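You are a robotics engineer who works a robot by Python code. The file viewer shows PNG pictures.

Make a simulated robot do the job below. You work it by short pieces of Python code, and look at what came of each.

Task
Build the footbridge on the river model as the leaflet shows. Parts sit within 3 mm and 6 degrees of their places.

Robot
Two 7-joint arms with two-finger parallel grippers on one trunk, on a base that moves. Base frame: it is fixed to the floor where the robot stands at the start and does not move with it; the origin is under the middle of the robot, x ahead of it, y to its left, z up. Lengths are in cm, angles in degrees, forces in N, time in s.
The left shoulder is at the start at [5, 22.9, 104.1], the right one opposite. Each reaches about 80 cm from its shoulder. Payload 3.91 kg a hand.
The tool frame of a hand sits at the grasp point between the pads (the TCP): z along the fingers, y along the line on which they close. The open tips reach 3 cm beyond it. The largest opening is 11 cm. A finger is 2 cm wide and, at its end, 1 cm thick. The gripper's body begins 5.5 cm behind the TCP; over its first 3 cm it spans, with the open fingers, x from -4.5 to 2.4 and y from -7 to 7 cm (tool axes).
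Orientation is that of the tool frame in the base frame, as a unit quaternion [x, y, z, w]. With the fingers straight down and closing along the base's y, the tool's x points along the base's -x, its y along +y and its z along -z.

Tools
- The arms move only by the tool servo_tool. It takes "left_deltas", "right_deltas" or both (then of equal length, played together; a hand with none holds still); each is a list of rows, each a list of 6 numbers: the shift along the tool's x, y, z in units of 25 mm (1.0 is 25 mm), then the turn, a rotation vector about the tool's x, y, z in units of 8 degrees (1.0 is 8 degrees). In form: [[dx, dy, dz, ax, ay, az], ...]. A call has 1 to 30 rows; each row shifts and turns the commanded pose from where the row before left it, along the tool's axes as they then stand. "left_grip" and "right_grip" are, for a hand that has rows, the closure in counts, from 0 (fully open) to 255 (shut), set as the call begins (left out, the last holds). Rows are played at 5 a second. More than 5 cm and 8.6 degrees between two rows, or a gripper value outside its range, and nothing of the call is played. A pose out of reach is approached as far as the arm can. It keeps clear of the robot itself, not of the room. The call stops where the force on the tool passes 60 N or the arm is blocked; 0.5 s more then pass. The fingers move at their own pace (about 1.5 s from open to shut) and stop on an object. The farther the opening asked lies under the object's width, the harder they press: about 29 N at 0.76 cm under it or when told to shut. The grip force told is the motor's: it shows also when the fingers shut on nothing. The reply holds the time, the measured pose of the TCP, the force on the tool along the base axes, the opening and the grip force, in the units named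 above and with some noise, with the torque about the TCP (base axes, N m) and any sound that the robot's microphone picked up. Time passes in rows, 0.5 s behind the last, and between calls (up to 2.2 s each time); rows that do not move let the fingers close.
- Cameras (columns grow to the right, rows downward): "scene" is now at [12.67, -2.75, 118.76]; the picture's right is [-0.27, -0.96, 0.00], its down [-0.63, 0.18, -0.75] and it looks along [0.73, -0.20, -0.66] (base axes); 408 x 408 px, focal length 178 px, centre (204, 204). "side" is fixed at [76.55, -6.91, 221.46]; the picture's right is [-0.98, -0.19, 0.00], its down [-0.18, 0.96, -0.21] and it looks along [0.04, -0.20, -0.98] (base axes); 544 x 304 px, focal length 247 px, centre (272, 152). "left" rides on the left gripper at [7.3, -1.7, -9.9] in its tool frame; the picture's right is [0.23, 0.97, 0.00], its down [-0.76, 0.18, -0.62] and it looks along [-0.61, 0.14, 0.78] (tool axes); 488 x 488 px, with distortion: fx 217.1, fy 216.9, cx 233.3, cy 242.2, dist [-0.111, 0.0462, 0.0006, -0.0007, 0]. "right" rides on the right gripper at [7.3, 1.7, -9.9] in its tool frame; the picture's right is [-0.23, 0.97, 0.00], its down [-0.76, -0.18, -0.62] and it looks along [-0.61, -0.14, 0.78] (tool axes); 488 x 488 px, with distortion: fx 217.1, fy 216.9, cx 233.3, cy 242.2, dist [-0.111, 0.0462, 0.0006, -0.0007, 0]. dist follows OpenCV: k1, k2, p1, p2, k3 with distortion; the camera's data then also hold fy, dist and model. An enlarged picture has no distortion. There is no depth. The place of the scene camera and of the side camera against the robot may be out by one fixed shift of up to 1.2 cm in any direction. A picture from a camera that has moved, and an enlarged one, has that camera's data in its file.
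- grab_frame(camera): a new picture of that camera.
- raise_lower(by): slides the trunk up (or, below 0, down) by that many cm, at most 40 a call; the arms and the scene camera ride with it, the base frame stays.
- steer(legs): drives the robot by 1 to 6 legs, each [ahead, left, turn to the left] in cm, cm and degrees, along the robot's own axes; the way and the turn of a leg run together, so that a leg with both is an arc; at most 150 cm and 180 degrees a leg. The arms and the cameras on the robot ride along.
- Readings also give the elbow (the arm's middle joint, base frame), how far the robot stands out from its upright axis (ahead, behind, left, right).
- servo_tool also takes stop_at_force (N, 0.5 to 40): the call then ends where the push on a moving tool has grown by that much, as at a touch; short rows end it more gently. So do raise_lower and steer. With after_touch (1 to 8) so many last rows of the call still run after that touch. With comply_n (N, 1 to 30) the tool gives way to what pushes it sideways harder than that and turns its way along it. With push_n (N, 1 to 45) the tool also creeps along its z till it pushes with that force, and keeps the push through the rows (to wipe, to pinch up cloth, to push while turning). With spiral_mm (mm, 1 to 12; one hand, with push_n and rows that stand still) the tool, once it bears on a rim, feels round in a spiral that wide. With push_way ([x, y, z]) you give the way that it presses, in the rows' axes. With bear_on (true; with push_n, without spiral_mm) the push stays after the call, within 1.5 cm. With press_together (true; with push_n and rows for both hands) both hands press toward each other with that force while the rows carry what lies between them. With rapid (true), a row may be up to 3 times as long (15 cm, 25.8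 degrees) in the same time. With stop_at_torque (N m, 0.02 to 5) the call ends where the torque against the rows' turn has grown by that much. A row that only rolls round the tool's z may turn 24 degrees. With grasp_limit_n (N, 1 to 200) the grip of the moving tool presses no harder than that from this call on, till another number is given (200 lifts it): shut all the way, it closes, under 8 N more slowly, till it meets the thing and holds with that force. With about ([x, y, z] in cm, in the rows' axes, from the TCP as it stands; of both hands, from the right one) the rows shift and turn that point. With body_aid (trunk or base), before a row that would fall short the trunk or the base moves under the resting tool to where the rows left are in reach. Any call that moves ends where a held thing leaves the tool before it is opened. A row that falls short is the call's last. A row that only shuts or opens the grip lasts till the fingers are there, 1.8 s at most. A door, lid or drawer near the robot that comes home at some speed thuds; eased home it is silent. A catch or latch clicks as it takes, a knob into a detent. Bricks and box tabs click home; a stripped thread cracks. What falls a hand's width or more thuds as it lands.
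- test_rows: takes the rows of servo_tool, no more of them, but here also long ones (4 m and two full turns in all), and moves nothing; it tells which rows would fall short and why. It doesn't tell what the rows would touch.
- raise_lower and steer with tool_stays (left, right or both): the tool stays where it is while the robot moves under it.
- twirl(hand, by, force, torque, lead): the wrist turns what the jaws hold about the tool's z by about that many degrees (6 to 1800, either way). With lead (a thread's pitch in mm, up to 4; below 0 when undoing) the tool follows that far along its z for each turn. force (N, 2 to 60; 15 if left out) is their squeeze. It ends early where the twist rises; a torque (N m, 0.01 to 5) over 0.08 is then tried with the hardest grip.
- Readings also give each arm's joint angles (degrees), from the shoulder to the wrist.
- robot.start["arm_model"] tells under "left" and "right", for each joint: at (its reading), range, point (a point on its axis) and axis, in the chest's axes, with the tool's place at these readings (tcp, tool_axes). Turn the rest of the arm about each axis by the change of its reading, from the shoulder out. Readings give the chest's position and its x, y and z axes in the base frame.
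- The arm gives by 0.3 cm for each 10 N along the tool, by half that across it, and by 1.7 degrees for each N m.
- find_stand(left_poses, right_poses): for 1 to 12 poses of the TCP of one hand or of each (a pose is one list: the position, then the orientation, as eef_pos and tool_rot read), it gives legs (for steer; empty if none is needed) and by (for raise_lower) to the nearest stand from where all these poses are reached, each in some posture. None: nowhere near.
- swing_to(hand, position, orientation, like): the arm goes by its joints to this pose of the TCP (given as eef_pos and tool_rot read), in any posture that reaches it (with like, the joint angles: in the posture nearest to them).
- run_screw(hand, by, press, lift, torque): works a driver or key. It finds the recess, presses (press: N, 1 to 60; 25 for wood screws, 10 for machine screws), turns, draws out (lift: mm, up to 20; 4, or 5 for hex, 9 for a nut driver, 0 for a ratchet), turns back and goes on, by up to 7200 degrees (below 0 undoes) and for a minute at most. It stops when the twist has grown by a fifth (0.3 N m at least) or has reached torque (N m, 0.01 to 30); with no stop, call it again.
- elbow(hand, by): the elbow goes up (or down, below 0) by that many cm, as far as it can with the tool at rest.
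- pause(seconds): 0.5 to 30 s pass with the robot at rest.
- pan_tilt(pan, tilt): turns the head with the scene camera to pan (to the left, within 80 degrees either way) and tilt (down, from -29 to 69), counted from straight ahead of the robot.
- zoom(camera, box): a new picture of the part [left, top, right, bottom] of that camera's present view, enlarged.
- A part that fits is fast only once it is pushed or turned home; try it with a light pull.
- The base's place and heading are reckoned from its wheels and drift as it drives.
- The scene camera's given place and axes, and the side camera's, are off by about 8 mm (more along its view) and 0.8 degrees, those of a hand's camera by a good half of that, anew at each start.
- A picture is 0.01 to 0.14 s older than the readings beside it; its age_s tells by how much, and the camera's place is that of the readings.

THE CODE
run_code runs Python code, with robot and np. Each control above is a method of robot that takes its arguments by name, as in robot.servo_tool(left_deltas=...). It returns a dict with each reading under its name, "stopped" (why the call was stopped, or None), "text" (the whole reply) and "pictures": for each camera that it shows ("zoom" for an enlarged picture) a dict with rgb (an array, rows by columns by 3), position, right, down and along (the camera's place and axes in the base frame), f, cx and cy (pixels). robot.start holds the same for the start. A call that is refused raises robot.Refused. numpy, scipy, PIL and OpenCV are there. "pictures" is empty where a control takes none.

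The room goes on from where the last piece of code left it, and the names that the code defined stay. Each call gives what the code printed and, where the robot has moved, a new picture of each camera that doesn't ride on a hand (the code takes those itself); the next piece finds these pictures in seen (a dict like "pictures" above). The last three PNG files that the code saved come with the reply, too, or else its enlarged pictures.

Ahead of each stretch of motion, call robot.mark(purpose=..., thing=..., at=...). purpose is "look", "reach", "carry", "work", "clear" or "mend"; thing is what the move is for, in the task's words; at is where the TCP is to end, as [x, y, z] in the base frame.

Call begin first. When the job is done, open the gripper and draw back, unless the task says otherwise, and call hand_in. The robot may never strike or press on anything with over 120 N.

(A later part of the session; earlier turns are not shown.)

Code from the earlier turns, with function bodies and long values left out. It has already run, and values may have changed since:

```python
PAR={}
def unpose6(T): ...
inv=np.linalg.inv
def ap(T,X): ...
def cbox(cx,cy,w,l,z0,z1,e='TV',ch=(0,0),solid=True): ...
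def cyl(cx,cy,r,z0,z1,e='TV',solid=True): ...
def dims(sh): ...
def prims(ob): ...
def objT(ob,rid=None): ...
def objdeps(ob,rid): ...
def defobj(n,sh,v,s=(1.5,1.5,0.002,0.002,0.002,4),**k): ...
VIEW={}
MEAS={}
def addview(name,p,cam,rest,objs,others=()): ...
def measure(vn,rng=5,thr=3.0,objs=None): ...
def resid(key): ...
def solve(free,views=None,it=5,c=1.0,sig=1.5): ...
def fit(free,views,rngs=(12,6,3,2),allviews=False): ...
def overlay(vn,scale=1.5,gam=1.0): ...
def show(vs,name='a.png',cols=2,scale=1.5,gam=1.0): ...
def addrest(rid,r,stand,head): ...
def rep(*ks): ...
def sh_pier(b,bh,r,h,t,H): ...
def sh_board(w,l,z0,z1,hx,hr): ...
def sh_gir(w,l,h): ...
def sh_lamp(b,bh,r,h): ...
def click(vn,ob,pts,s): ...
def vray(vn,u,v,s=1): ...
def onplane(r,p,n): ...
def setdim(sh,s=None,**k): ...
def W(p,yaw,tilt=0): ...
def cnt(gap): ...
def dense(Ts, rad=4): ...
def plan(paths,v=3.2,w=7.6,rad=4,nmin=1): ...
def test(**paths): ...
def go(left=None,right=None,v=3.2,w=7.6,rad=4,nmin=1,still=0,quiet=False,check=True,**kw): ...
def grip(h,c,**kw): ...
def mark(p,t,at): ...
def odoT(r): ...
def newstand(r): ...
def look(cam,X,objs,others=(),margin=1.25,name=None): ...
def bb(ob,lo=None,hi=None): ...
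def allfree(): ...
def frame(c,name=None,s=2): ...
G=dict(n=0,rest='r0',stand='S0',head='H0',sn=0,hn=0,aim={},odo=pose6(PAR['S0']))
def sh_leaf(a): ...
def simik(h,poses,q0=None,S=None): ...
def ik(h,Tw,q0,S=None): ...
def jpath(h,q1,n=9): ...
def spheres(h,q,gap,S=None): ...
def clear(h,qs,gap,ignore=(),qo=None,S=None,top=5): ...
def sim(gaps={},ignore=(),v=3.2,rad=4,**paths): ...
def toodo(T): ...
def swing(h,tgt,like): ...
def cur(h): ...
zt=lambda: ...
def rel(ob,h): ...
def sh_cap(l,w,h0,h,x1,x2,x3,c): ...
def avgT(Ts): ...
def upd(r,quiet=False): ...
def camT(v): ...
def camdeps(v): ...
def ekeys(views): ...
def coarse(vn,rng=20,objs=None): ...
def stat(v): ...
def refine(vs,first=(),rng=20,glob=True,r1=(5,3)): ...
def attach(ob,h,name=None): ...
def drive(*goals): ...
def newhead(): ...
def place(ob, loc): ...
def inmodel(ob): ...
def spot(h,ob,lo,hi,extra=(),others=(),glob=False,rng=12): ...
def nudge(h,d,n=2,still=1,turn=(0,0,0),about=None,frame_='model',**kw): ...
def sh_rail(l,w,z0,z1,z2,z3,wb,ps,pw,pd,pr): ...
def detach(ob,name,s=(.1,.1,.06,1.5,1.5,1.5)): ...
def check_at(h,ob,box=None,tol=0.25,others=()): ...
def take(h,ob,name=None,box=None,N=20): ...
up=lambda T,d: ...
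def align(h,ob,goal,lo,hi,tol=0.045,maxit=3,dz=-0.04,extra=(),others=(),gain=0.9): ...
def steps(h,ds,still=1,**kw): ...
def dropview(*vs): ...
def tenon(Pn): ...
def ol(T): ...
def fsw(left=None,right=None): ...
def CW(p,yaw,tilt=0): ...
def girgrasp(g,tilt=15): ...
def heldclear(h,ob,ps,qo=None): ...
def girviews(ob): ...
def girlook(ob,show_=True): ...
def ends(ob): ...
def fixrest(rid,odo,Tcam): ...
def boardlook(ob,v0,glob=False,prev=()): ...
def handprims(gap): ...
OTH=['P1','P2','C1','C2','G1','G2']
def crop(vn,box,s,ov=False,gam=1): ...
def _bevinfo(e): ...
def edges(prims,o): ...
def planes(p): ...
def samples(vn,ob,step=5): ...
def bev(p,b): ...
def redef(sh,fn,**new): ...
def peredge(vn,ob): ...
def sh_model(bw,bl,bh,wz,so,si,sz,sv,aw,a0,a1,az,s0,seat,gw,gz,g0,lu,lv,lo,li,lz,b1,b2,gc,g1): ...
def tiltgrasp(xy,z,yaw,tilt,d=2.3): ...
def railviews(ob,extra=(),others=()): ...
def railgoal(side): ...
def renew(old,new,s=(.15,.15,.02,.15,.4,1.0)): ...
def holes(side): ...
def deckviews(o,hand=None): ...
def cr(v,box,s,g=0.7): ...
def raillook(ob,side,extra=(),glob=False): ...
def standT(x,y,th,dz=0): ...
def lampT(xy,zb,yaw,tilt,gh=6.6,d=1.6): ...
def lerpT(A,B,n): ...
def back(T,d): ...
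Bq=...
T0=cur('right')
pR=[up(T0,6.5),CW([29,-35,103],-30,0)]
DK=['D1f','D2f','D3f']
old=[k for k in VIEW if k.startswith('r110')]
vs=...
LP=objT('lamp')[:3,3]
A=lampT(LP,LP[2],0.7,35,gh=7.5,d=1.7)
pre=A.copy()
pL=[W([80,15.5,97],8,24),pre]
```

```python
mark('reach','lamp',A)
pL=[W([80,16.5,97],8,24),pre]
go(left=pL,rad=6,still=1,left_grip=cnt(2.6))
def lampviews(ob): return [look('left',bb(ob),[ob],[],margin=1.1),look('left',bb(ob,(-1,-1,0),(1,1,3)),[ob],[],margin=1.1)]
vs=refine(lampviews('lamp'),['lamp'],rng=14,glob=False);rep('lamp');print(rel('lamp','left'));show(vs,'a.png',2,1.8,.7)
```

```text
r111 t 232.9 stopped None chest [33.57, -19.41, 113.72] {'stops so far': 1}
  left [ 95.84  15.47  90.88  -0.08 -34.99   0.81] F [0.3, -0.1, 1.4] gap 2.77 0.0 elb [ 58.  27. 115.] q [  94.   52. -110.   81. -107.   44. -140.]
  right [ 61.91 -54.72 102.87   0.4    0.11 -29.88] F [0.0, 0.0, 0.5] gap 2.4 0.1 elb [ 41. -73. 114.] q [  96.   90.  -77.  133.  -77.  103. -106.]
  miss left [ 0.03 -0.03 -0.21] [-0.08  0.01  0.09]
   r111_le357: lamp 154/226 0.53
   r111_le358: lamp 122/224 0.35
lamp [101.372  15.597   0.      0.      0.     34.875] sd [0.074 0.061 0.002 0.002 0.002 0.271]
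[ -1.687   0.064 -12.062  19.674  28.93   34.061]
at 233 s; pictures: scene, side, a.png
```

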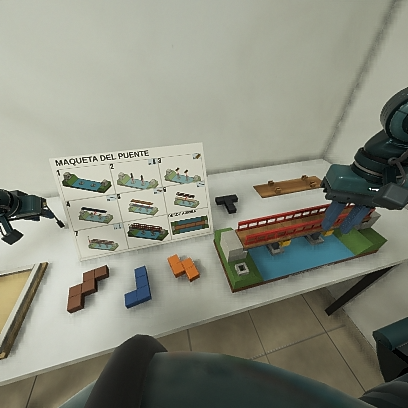

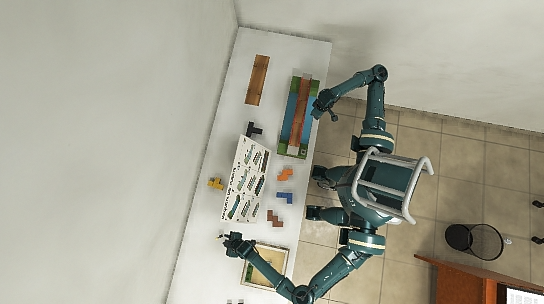

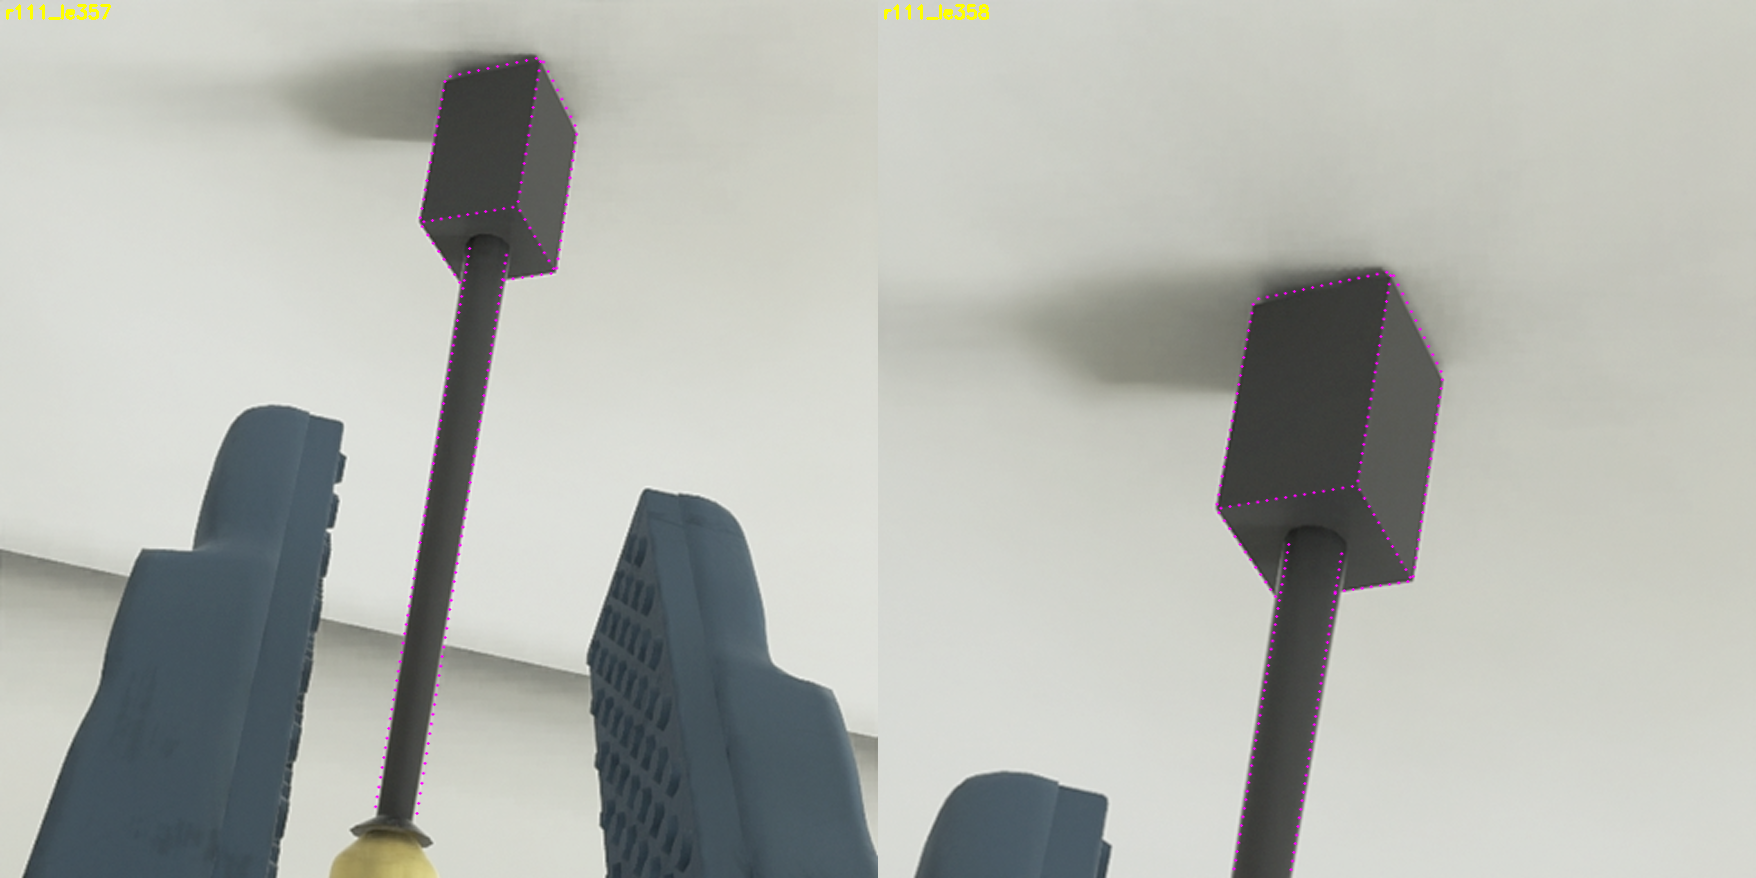

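```python
def sh_lamp2(b,bh,r,h,r2):
    L=[cbox(0,0,b,b,0,bh,'TVB')];zs=np.linspace(bh,h,9)
    for i in range(8): L.append(cyl(0,0,r+(r2-r)*(i+.5)/8,zs[i],zs[i+1],'V'))
    return L+[cyl(0,0,0.72,h,h+1.7,'')]
redef('lamp',sh_lamp2,r=(0.3,0.1),r2=(0.2,0.1))
for v_ in VIEW:
    if 'lamp' in VIEW[v_]['objs']:
        MEAS.pop((v_,'lamp'),None)
        if v_ not in ('r33_sc70','r33_le71','r110_sc356','r111_le357','r111_le358','r4_le22'): VIEW[v_]['objs']=[o for o in VIEW[v_]['objs'] if o!='lamp']
vs=refine(['r110_sc356','r111_le357','r111_le358','r33_sc70','r33_le71','r4_le22'],['lamp','d_lamp'],rng=6,glob=False);rep('lamp','d_lamp');print(rel('lamp','left'));show(vs,'a.png',3,1.3,.7)
```

```text
r110_sc356: lamp 81/85 0.13
   r111_le357: lamp 210/220 0.13
   r111_le358: lamp 192/211 0.12
   r33_sc70: lamp 63/65 0.08, cap2 81/82 0.16, girL 163/173 0.08
   r33_le71: girL 162/187 0.11, lamp 45/51 0.26
   r4_le22: pierL 0/11 1.97, cap1 239/250 0.16
lamp [101.359  15.545   0.      0.      0.     34.935] sd [0.027 0.013 0.002 0.002 0.002 0.244]
d_lamp b=1.403(0.006) bh=2.291(0.011) r=0.288(0.004) h=10.400(0.001) r2=0.208(0.005)
[ -1.649   0.067 -12.046  19.729  28.89   34.117]
at 233 s; pictures: a.png
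```

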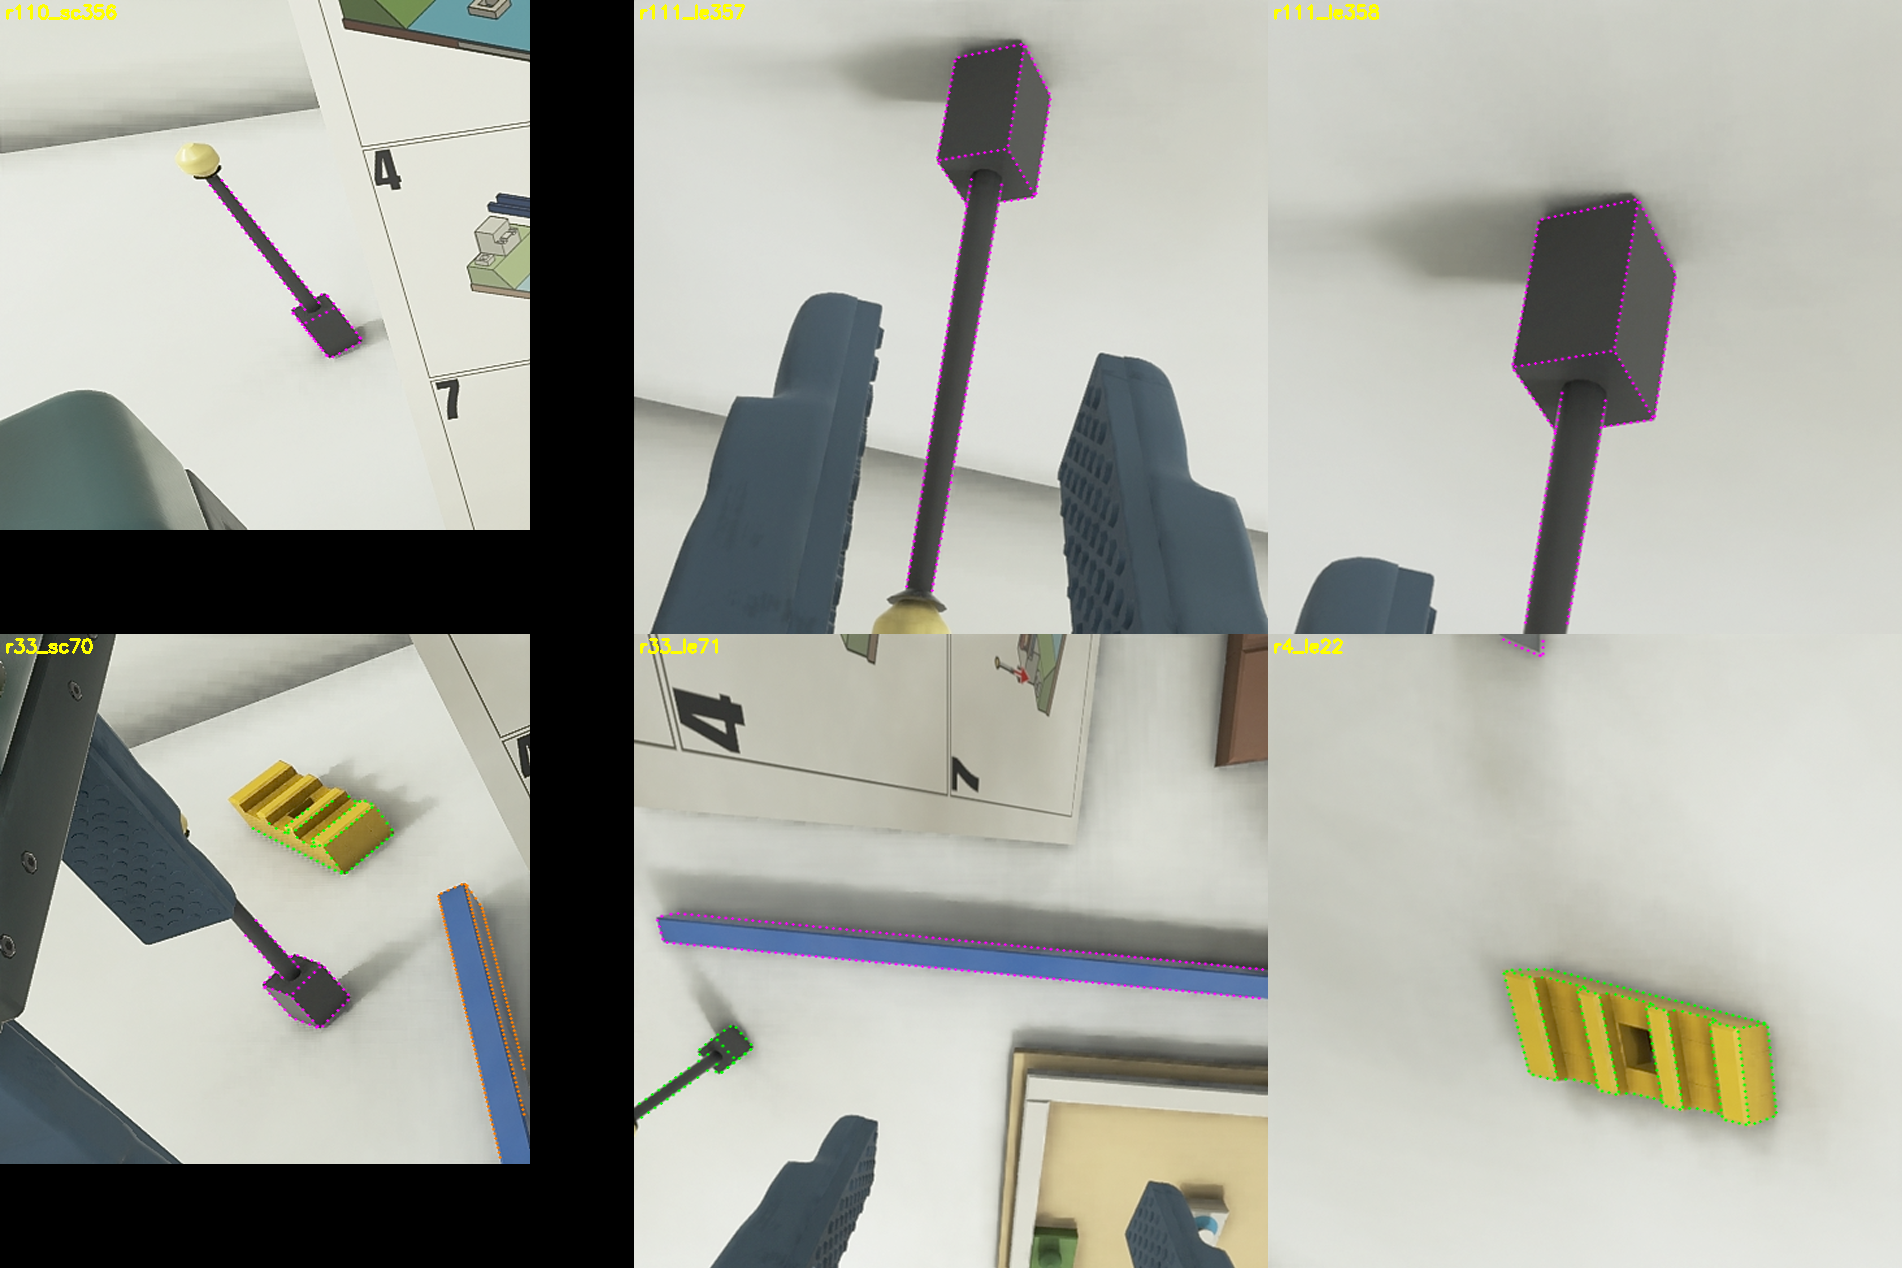

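```python
LP=objT('lamp')[:3,3];A=lampT(LP,LP[2],0.8,35,gh=7.5,d=1.5)
go(left=[A],v=1.3,still=1)
vs=refine(lampviews('lamp'),['lamp'],rng=14,glob=False)
def polerel(ob,h='left'):
    M=inv(cur(h))@objT(ob);return np.round([ap(M,[0,0,z]) for z in (6,7.5,9,11.25)],3)
print(polerel('lamp'));show(vs,'a.png',2,1.6,.7)
```

```text
r112 t 234.5 stopped None chest [33.57, -19.41, 113.72] {'stops so far': 1}
  left [100.43  15.72  88.84  -0.07 -34.95   0.84] F [0.6, -0.1, 0.4] gap 2.77 0.0 elb [ 62.  24. 113.] q [  89.   43. -108.   64.  -99.   41. -150.]
  right [ 61.91 -54.73 102.87   0.4    0.11 -29.91] F [-0.1, 0.3, 0.6] gap 2.4 0.2 elb [ 41. -73. 114.] q [  96.   91.  -77.  133.  -77.  103. -106.]
  miss left [-0.07  0.18  0.12] [-0.06  0.05  0.02]
   r112_le359: lamp 204/217 0.10
   r112_le360: lamp 231/255 0.07
[[ 0.954 -0.049  2.82 ]
 [ 0.095 -0.052  1.591]
 [-0.764 -0.055  0.361]
 [-2.053 -0.059 -1.483]]
at 235 s; pictures: scene, side, a.png
```

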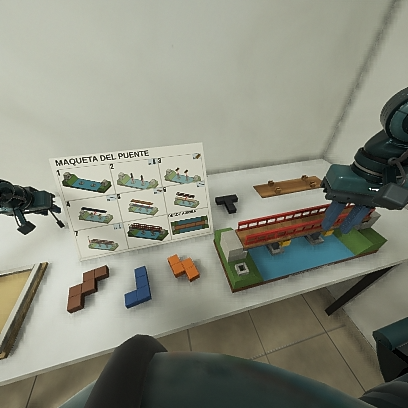

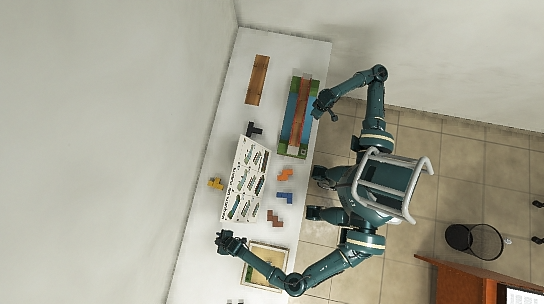

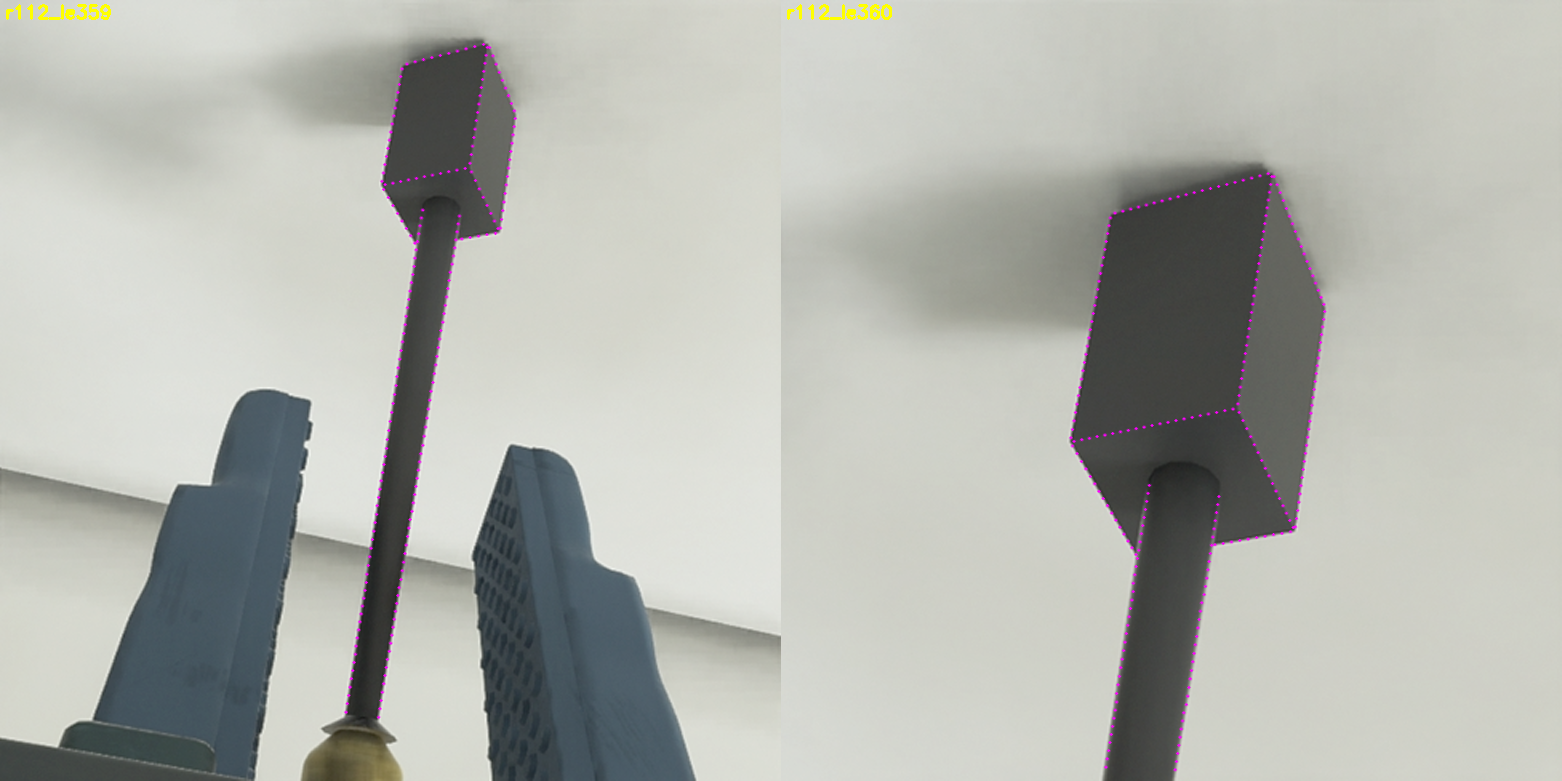

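```python
nm=attach('lamp','left');grip('left',255,grasp_limit_n=25)
vs=refine(lampviews('lamp_h'),['lamp_h'],rng=14,glob=False);rep('lamp_h');print(polerel('lamp_h'));print(unpose6(objT('lamp_h')));show(vs,'a.png',2,1.6,.7)
T0=cur('left');Bq=place('lamp_h',[-5.987,21.204,9.0,0,0,0]);print(np.round(Bq,2))
pL=[up(T0,3.5),W([81,17,98],-5,35),W([77,-8,101.5],-20,35),up(Bq,4.5),Bq]
sim(left=pL,gaps={'left':0.5},rad=5);heldclear('left','lamp_h',plan(dict(left=pL),rad=5)[1]['left'])
```

```text
lamp_h [-4.3917 -0.0376 -7.7378 19.6942 28.8755 34.1051]
r113 t 235.7 stopped None chest [33.57, -19.41, 113.72] {'left_mean force': [0.07, -0.05, 0.04], 'right_mean force': [0.01, -0.02, 0.02], 'stops so far': 1}
  left [100.43  15.72  88.83  -0.04 -34.96   0.82] F [-0.2, 0.0, -0.2] gap 0.4 29.3 elb [ 62.  24. 113.] q [  89.   43. -108.   64.  -99.   41. -150.]
  right [ 61.91 -54.73 102.87   0.4    0.11 -29.91] F [0.3, 0.1, 0.8] gap 2.4 0.1 elb [ 41. -73. 114.] q [  96.   91.  -77.  133.  -77.  103. -106.]
   r113_le361: lamp_h 134/142 0.09
   r113_le362: lamp_h 241/254 0.08
lamp_h [-4.385  0.031 -7.72  20.125 28.49  35.084] sd [0.006 0.004 0.026 0.15  0.219 0.171]
Traceback (most recent call last):
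  File "code134", line 2, in <module>
    vs=refine(lampviews('lamp_h'),['lamp_h'],rng=14,glob=False);rep('lamp_h');print(polerel('lamp_h'));print(unpose6(objT('lamp_h')));show(vs,'a.png',2,1.6,.7)
                                                                                    ~~~~~~~^^^^^^^^^^
  File "code133", line 5, in polerel
    M=inv(cur(h))@objT(ob);return np.round([ap(M,[0,0,z]) for z in (6,7.5,9,11.25)],3)
                  ~~~~^^^^
KeyError: None
at 236 s; pictures: scene, side, 918_zoom.png, 919_zoom.png
```

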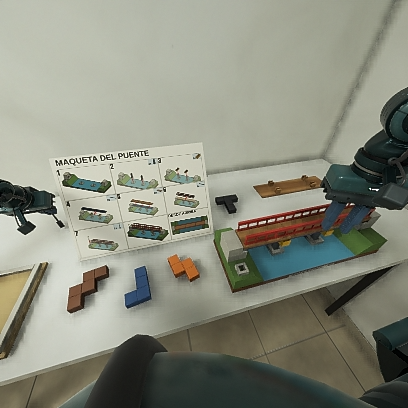

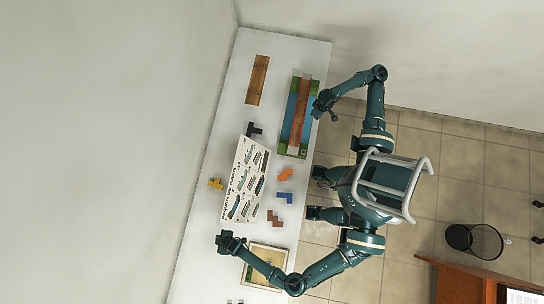

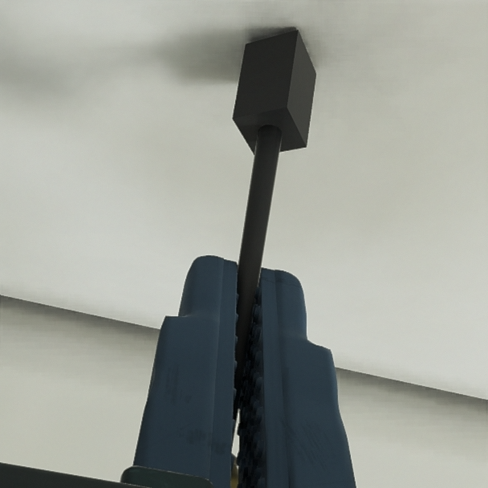

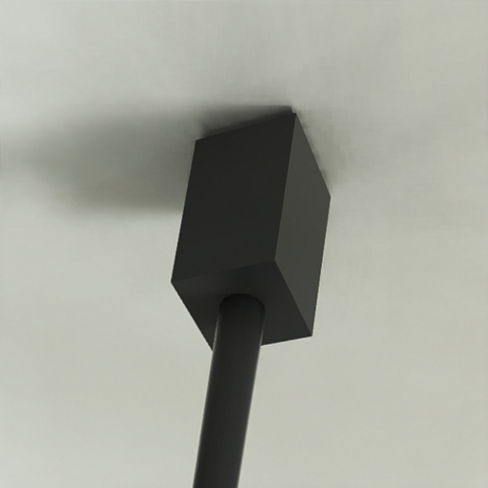

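```python
print(unpose6(objT('lamp_h',G['rest'])))
T0=cur('left');Bq=place('lamp_h',[-5.987,21.204,8.2,0,0,0]);print(np.round(Bq,2))
pL=[up(T0,3.5),W([81,17,98],-5,35),W([77,-8,101],-20,35),up(Bq,5),Bq]
sim(left=pL,gaps={'left':0.5},rad=5);heldclear('left','lamp_h',plan(dict(left=pL),rad=5)[1]['left'])
clear('left',[a[0] for a in simik('left',plan(dict(left=pL),rad=5)[1]['left'])],0.5,top=12)
```

```text
[101.2631  15.7541  79.9936  -0.0044  -0.0964  35.9231]
[[ -0.66   0.59   0.46  64.48]
 [  0.48   0.81  -0.34 -36.94]
 [ -0.57  -0.    -0.82  97.03]
 [  0.     0.     0.     1.  ]]
left 9 [80.4 13.1 98.5] q [ 107.   78. -109.  121. -111.   58. -138.] elb [ 46.  33. 116.] err 0.000
left 18 [ 74.3 -14.2 101.2] q [ 107.   36. -101.  130. -114.   69. -103.] elb [ 63.  20. 121.] err 0.000
left 28 [ 64.5 -36.9  97. ] q [ 103.  -10. -100.  110. -118.   72.  -88.] elb [ 67.  -4. 120.] err 0.001
  clear left [('R2', (1.6, 'finger', 27)), ('model', (3.2, 'finger', 28)), ('D3f', (3.4, 'finger', 28)), ('leaf', (4.0, 'body', 0)), ('G2', (4.9, 'finger', 28))]
28 every row is in reach
  held lamp_h [('model', (1.0, 28)), ('D3f', (2.1, 26)), ('R2', (2.6, 26)), ('G2', (3.2, 28)), ('G1', (6.1, 25))]
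  clear left [('R2', (1.6, 'finger', 27)), ('model', (3.2, 'finger', 28)), ('D3f', (3.4, 'finger', 28)), ('leaf', (4.0, 'body', 0)), ('G2', (4.9, 'finger', 28)), ('R1f', (5.0, 'finger', 25)), ('table', (6.1, 'finger', 0)), ('G1', (7.2, 'finger', 28)), ('otherarm', (8.2, 'body', 26)), ('C1', (11.1, 'finger', 27)), ('P1', (11.4, 'finger', 28)), ('D2f', (12.9, 'finger', 27))]
at 236 s; pictures: scene, side
```

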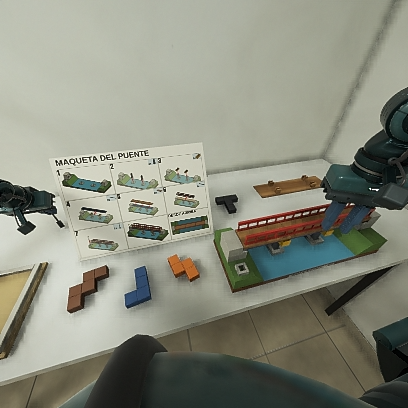

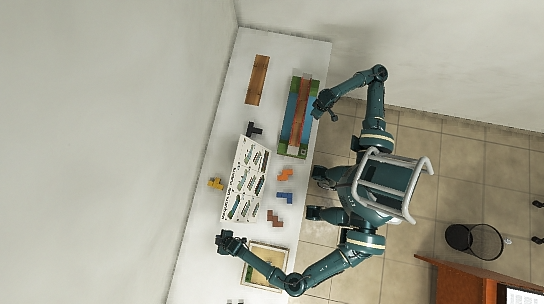

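```python
mark('carry','lamp',place('lamp_h',[-5.987,21.204,5.94,0,0,0]))
B1=up(Bq,4.0);B1[:3,3]+=[-0.6,1.0,0]
pL=[up(T0,3.5),W([81,17,98],-5,35),W([76,-6,101],-20,35),B1,Bq]
heldclear('left','lamp_h',plan(dict(left=pL),rad=4)[1]['left'])
go(left=pL,rad=4,still=1)
ALL=OTH+DK+['R1f','R2']
def lamplook(glob=False,rng=12):
    ob='lamp_h'
    vs=[look('left',bb('model',(-7.6,19.6,5.9),(-4.4,22.8,10.5)),[ob,'model'],ALL,margin=1.05),look('left',bb('model',(-8.3,17,5),(-2,24,14)),[ob,'model'],ALL,margin=1.05),
        look('right',bb('model',(-7.6,19.6,5.9),(-4.0,22.8,10.5)),[ob,'model'],ALL,margin=1.05)]
    vs=refine(vs,[ob],rng=rng,glob=glob);m=inmodel(ob);d=dims('model');print('lamp',m,'err',np.round([m[0]-d['lu'],m[1]-d['lv'],m[2]-d['lz']],3),'hand',np.round(PAR[ob],3));show(vs,'a.png',3,1.35,.7);return vs
vs=lamplook()
```

```text
held lamp_h [('model', (1.0, 28)), ('D3f', (2.4, 27)), ('R2', (2.8, 27)), ('G2', (3.2, 28)), ('leaf', (6.3, 10))]
r114 t 241.9 stopped None chest [33.57, -19.41, 113.76] {'stops so far': 1}
  left [ 64.59 -36.94  96.85  -0.18 -34.72 -36.23] F [0.1, 0.1, -0.1] gap 0.4 29.0 elb [ 68.  -3. 120.] q [ 103.  -10. -100.  110. -118.   72.  -88.]
  right [ 61.91 -54.74 102.86   0.38   0.11 -29.92] F [-0.8, 0.8, 0.3] gap 2.4 0.1 elb [ 41. -73. 114.] q [  96.   91.  -77.  133.  -77.  103. -106.]
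  miss left [ 0.11  0.   -0.19] [ 0.02  0.18 -0.17]
   r114_le363: lamp_h 183/203 0.14, model 297/477 0.33
   r114_le364: lamp_h 103/129 0.24, model 482/558 0.35
   r114_ri365: lamp_h 176/189 0.09, model 328/384 0.39
lamp [-6.034 21.186  7.993 -0.043  0.387 -0.175] err [-0.048 -0.018  0.838] hand [-4.4    0.025 -7.686 20.174 28.608 35.271]
at 242 s; pictures: scene, side, a.png
```

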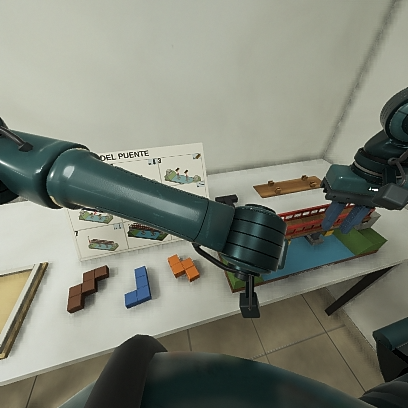

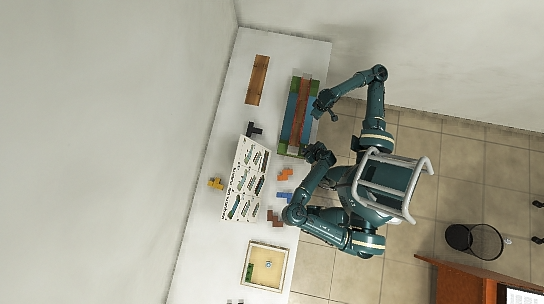

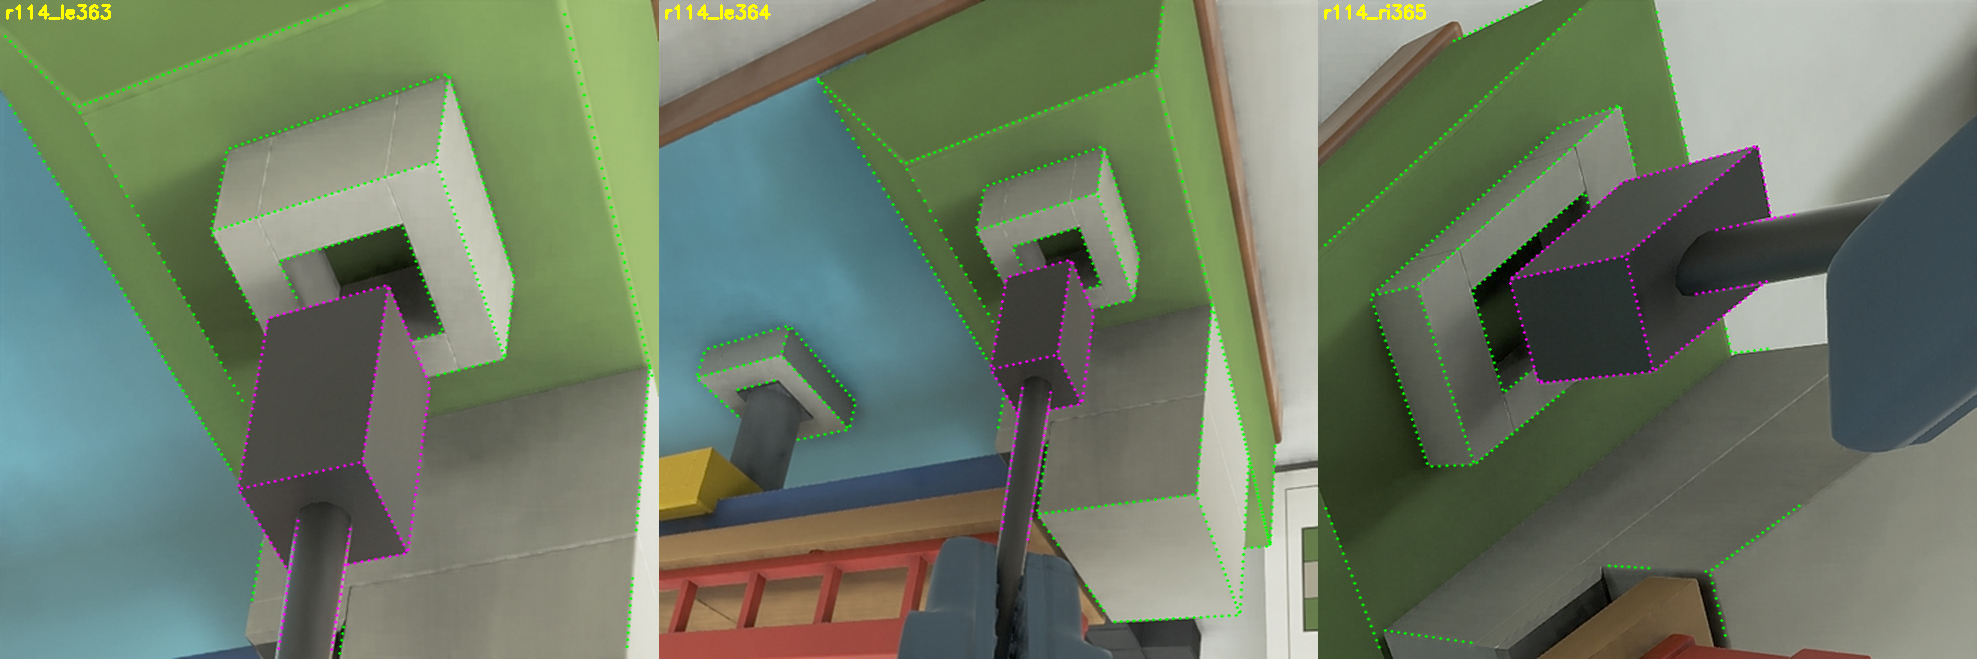

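```python
print(dims('model'))
peredge(vs[0],'model');peredge(vs[2],'model')
```

```text
(cx, cy, w, l, z0, z1, e='TV', ch=(0, 0), solid=True)
{'bw': np.float64(16.65812904871828), 'bl': np.float64(47.7259900350344), 'bh': np.float64(1.7585522160192515), 'wz': np.float64(1.5814295645064858), 'so': np.float64(4.000388086110367), 'si': np.float64(2.0795585824730756), 'sz': np.float64(2.8485517197507315), 'sv': np.float64(7.000373548816383), 'aw': np.float64(5.988030660003715), 'a0': np.float64(20.068760177984487), 'a1': np.float64(23.785307209173492), 'az': np.float64(11.16261418826434), 's0': np.float64(18.62339560263924), 'seat': np.float64(8.546641826344626), 'gw': np.float64(16.556565857016988), 'gz': np.float64(5.935704074172856), 'g0': np.float64(15.0422280802864), 'lu': np.float64(-5.985983650108569), 'lv': np.float64(21.20414077559401), 'lo': np.float64(2.6032263268390112), 'li': np.float64(1.456713642279417), 'lz': np.float64(7.154932574498138), 'b1': np.float64(0.005525306992229729), 'b2': np.float64(-0.011676129094653789), 'gc': np.float64(18.505354459069018), 'g1': np.float64(23.772633522974616)}
   r114_le363 [-3.  20.1  9.1] [-3.  20.1 11.2] 5 px 0.58 obs-model [ 0.005  0.009 -0.   ]
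   r114_le363 [-3.  23.8  9.1] [-3.  23.8 11.2] 11 px 0.05 obs-model [ 0.     0.001 -0.   ]
   r114_le363 [-3.  18.6  5.9] [-3.  18.6  8.5] 9 px 0.40 obs-model [0.004 0.007 0.   ]
   r114_le363 [-3.  23.8  5.9] [-3.  23.8  8.5] 25 px -0.01 obs-model [-0. -0.  0.]
   r114_le363 [-8.3 18.5  5.9] [ 8.3 18.5  5.9] 28 px -0.36 obs-model [-0.002 -0.006  0.005]
   r114_le363 [ 8.3 23.8  5.9] [-8.3 23.8  5.9] 4 px 0.59 obs-model [-0.004 -0.01   0.004]
   r114_le363 [-8.3 23.8  5.9] [-8.3 18.5  5.9] 11 px -1.82 obs-model [-0.012 -0.008 -0.021]
   r114_le363 [-8.3 15.   1.6] [-8.3 18.5  5.9] 4 px -1.69 obs-model [-0.002 -0.017  0.021]
   r114_le363 [-8.3 15.   1.6] [ 8.3 15.   1.6] 58 px -0.05 obs-model [-0.    -0.001  0.001]
   r114_le363 [-7.3 19.9  7.2] [-4.7 19.9  7.2] 14 px 0.57 obs-model [ 0.002  0.007 -0.005]
   r114_le363 [-4.7 19.9  7.2] [-4.7 22.5  7.2] 10 px 0.01 obs-model [-0. -0. -0.]
   r114_le363 [-4.7 22.5  7.2] [-7.3 22.5  7.2] 31 px 1.00 obs-model [-0.004 -0.013  0.007]
   r114_le363 [-7.3 22.5  7.2] [-7.3 19.9  7.2] 35 px -0.21 obs-model [-0.001 -0.001 -0.003]
   r114_le363 [-7.3 19.9  5.9] [-7.3 19.9  7.2] 12 px 1.10 obs-model [0.008 0.015 0.001]
   r114_le363 [-4.7 22.5  5.9] [-4.7 22.5  7.2] 11 px 0.14 obs-model [ 0.001  0.002 -0.   ]
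   r114_le363 [-7.3 22.5  5.9] [-7.3 22.5  7.2] 13 px -0.16 obs-model [-0.001 -0.002  0.   ]
   r114_le363 [-4.7 22.5  5.9] [-7.3 22.5  5.9] 31 px 0.37 obs-model [-0.002 -0.005  0.002]
   r114_le363 [-7.3 22.5  5.9] [-7.3 19.9  5.9] 21 px 2.01 obs-model [0.013 0.008 0.025]
   r114_le363 [-6.7 20.5  7.2] [-5.3 20.5  7.2] 6 px -0.04 obs-model [-0.    -0.001  0.   ]
   r114_le363 [-5.3 20.5  7.2] [-5.3 21.9  7.2] 4 px -0.60 obs-model [0.004 0.002 0.008]
   r114_le363 [-5.3 21.9  7.2] [-6.7 21.9  7.2] 17 px -1.11 obs-model [ 0.005  0.014 -0.008]
   r114_le363 [-6.7 21.9  7.2] [-6.7 20.5  7.2] 19 px -0.30 obs-model [-0.002 -0.001 -0.004]
   r114_ri365 [-3.  20.1 11.2] [ 3.  20.1 11.2] 9 px -0.03 obs-model [-0.    -0.001  0.   ]
   r114_ri365 [-3.  23.8 11.2] [-3.  20.1 11.2] 15 px 0.51 obs-model [0.007 0.    0.004]
   r114_ri365 [-3.  20.1  9.1] [-3.  20.1 11.2] 5 px -1.90 obs-model [ 0.019 -0.02   0.022]
   r114_ri365 [-3.  18.6  5.9] [-3.  18.6  8.5] 4 px -1.15 obs-model [ 0.012 -0.015  0.015]
   r114_ri365 [-3.  23.8  5.9] [-3.  23.8  8.5] 6 px -0.94 obs-model [ 0.012 -0.008  0.011]
   r114_ri365 [-8.3 18.5  5.9] [ 8.3 18.5  5.9] 11 px 0.43 obs-model [ 0.004  0.009 -0.002]
   r114_ri365 [ 8.3 23.8  5.9] [-8.3 23.8  5.9] 21 px 0.12 obs-model [-0.001 -0.002  0.   ]
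   r114_ri365 [-8.3 23.8  5.9] [-8.3 18.5  5.9] 52 px -0.35 obs-model [-0.006 -0.001 -0.003]
   r114_ri365 [-8.3 23.8  1.6] [-8.3 23.8  5.9] 14 px -0.79 obs-model [ 0.013 -0.002  0.009]
   r114_ri365 [-7.3 19.9  7.2] [-4.7 19.9  7.2] 17 px 0.76 obs-model [ 0.007  0.013 -0.003]
   r114_ri365 [-4.7 19.9  7.2] [-4.7 22.5  7.2] 18 px 0.17 obs-model [-0.003 -0.    -0.002]
   r114_ri365 [-4.7 22.5  7.2] [-7.3 22.5  7.2] 9 px 0.17 obs-model [-0.002 -0.003  0.   ]
   r114_ri365 [-7.3 22.5  7.2] [-7.3 19.9  7.2] 40 px -0.07 obs-model [-0.001 -0.    -0.001]
   r114_ri365 [-7.3 19.9  5.9] [-7.3 19.9  7.2] 7 px -0.47 obs-model [ 0.006 -0.003  0.006]
   r114_ri365 [-4.7 19.9  5.9] [-4.7 19.9  7.2] 6 px 0.29 obs-model [-0.004  0.003 -0.004]
   r114_ri365 [-7.3 22.5  5.9] [-7.3 22.5  7.2] 9 px -0.37 obs-model [ 0.005 -0.002  0.004]
   r114_ri365 [-7.3 19.9  5.9] [-4.7 19.9  5.9] 25 px 0.81 obs-model [ 0.007  0.015 -0.003]
   r114_ri365 [-7.3 22.5  5.9] [-7.3 19.9  5.9] 37 px 0.59 obs-model [0.01  0.001 0.005]
   r114_ri365 [-6.7 20.5  7.2] [-5.3 20.5  7.2] 15 px -0.94 obs-model [-0.008 -0.016  0.003]
   r114_ri365 [-5.3 20.5  7.2] [-5.3 21.9  7.2] 5 px -0.89 obs-model [0.015 0.001 0.008]
   r114_ri365 [-6.7 21.9  7.2] [-6.7 20.5  7.2] 22 px -0.29 obs-model [-0.005 -0.001 -0.003]
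at 242 s; pictures: none, as the robot has not moved
```

```python
nudge('left',[0.035,0.012,-0.58],n=3,still=1)
vs=lamplook()
```

```text
r115 t 242.8 stopped None chest [33.57, -19.41, 113.76] {'stops so far': 1}
  asked [ 0.035  0.012 -0.58 ] moved [ 0.07 -0.   -0.49] F [-0.6, -1.3, -0.4] tq [0.02, -0.01, 0.02] gap 0.38
   r115_le366: lamp_h 188/215 0.18, model 323/481 0.33
   r115_le367: lamp_h 106/129 0.22, model 468/555 0.33
   r115_ri368: lamp_h 164/180 0.14, model 297/355 0.37
lamp [-6.041 21.176  7.494 -0.095  0.515 -0.169] err [-0.055 -0.028  0.339] hand [-4.403  0.023 -7.682 20.14  28.671 35.281]
at 243 s; pictures: scene, side, a.png
```

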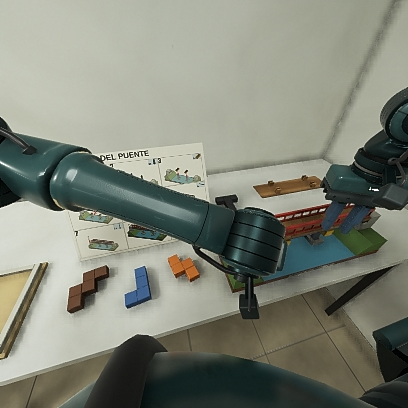

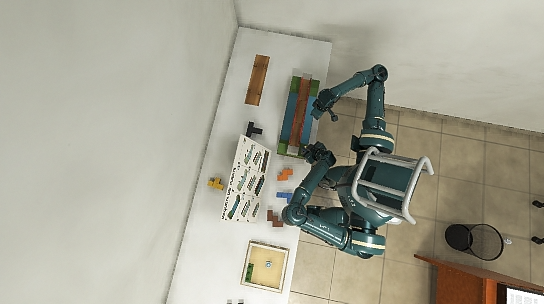

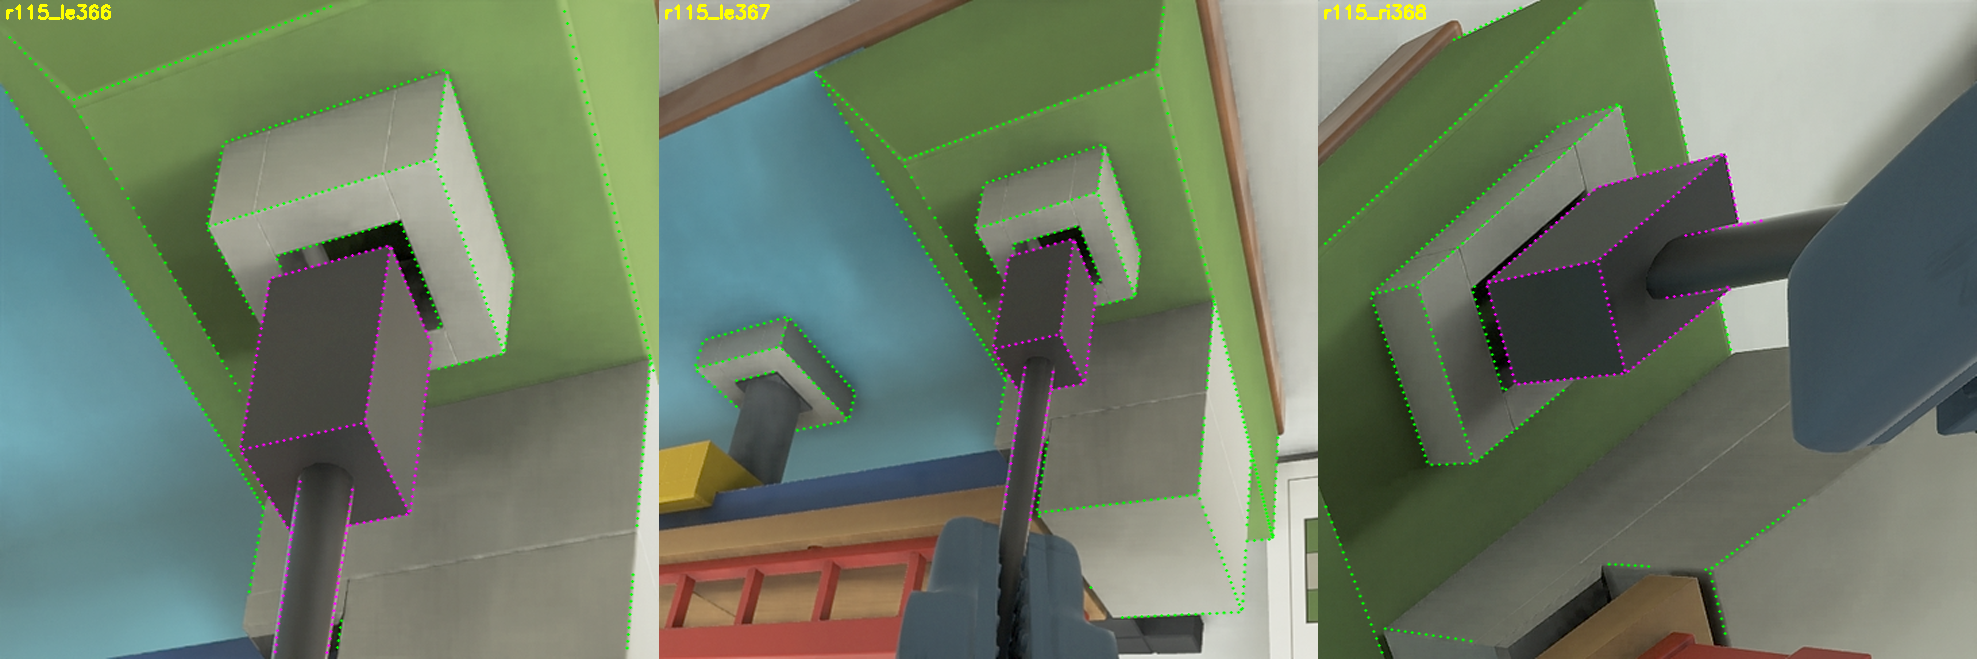

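```python
nudge('left',[0.05,0.026,-0.17],n=2,still=1,stop_at_force=3)
vs=lamplook()
```

```text
r116 t 243.6 stopped None chest [33.57, -19.41, 113.76] {'stops so far': 1}
  asked [ 0.05   0.026 -0.17 ] moved [ 0.15 -0.02 -0.13] F [-0.4, -0.5, -0.5] tq [0.03, -0.02, -0.01] gap 0.38
   r116_le369: lamp_h 190/214 0.18, model 329/486 0.30
   r116_le370: lamp_h 108/128 0.24, model 466/544 0.34
   r116_ri371: lamp_h 168/179 0.15, model 286/342 0.38
lamp [-6.031 21.174  7.351 -0.102  0.502 -0.124] err [-0.045 -0.03   0.196] hand [-4.406  0.019 -7.677 20.158 28.664 35.342]
at 244 s; pictures: scene, side, a.png
```

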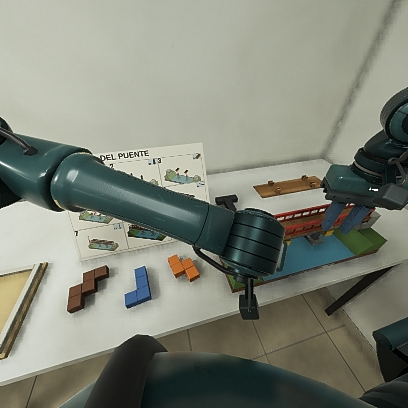

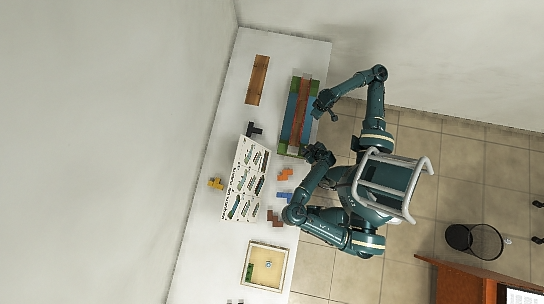

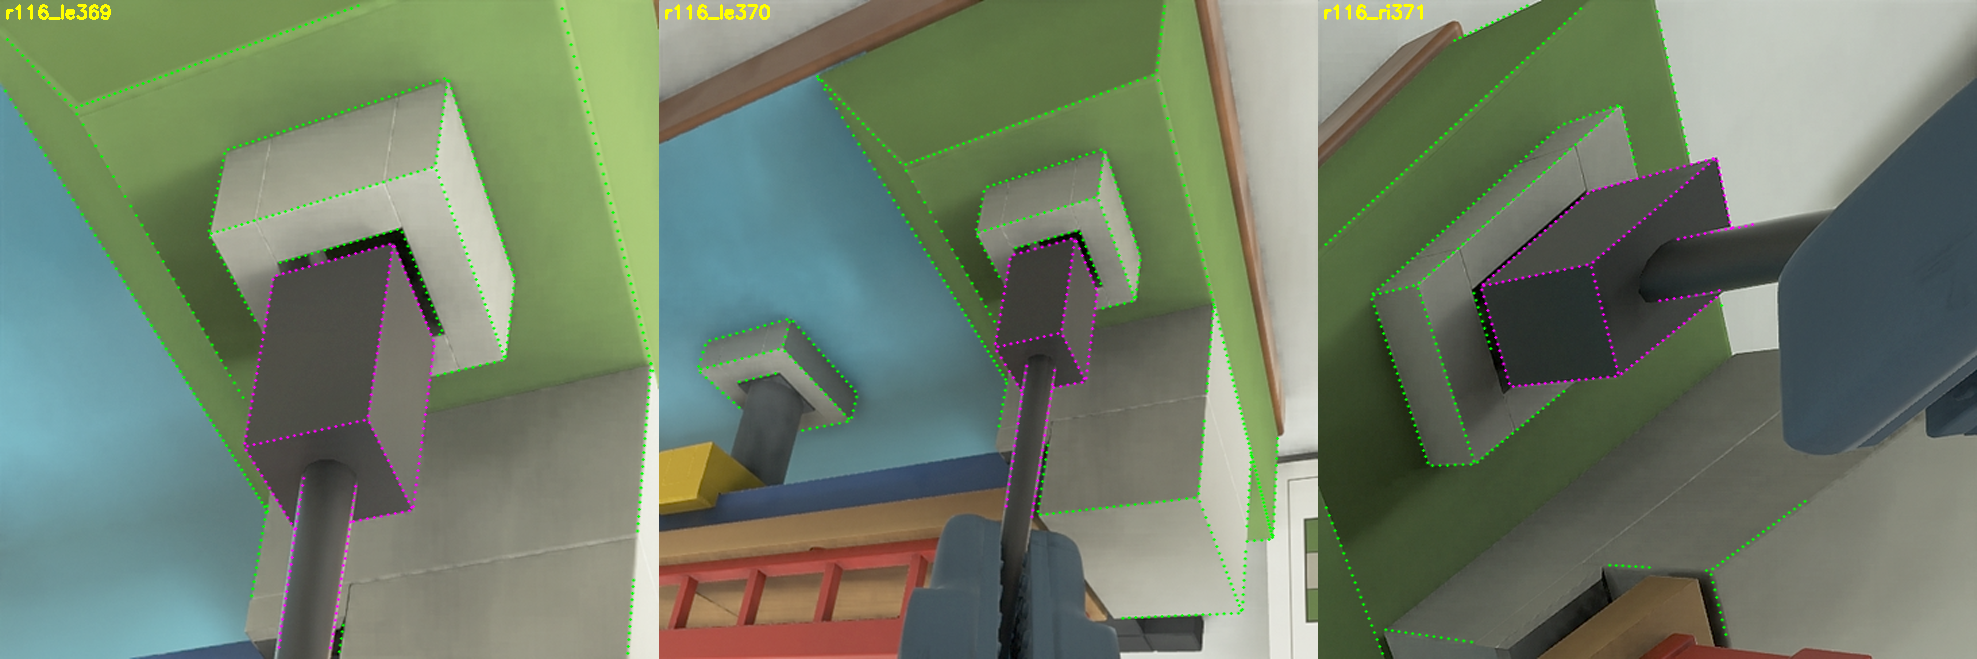

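```python
steps('left',[[0.03,0.022,-0.03],[0,0,-0.06],[0,0,-0.08],[0,0,-0.08],[0,0,-0.1],[0,0,-0.12]],still=1,stop_at_force=2.5)
vs=lamplook()
```

```text
r117 t 245.2 stopped None chest [33.57, -19.41, 113.76] {'stops so far': 1}
  asked [ 0.03   0.022 -0.47 ] moved [ 0.11  0.1  -0.37] F [-0.4, -0.4, -0.3] tq [0.02, 0.0, 0.0] gap 0.38
   r117_le372: lamp_h 153/182 0.20, model 290/437 0.29
   r117_le373: lamp_h 86/106 0.25, model 428/519 0.35
   r117_ri374: lamp_h 117/130 0.13, model 285/350 0.40
lamp [-6.003 21.245  6.934 -0.166  0.466 -0.129] err [-0.017  0.041 -0.221] hand [-4.401  0.018 -7.687 20.123 28.596 35.344]
at 245 s; pictures: scene, side, a.png
```

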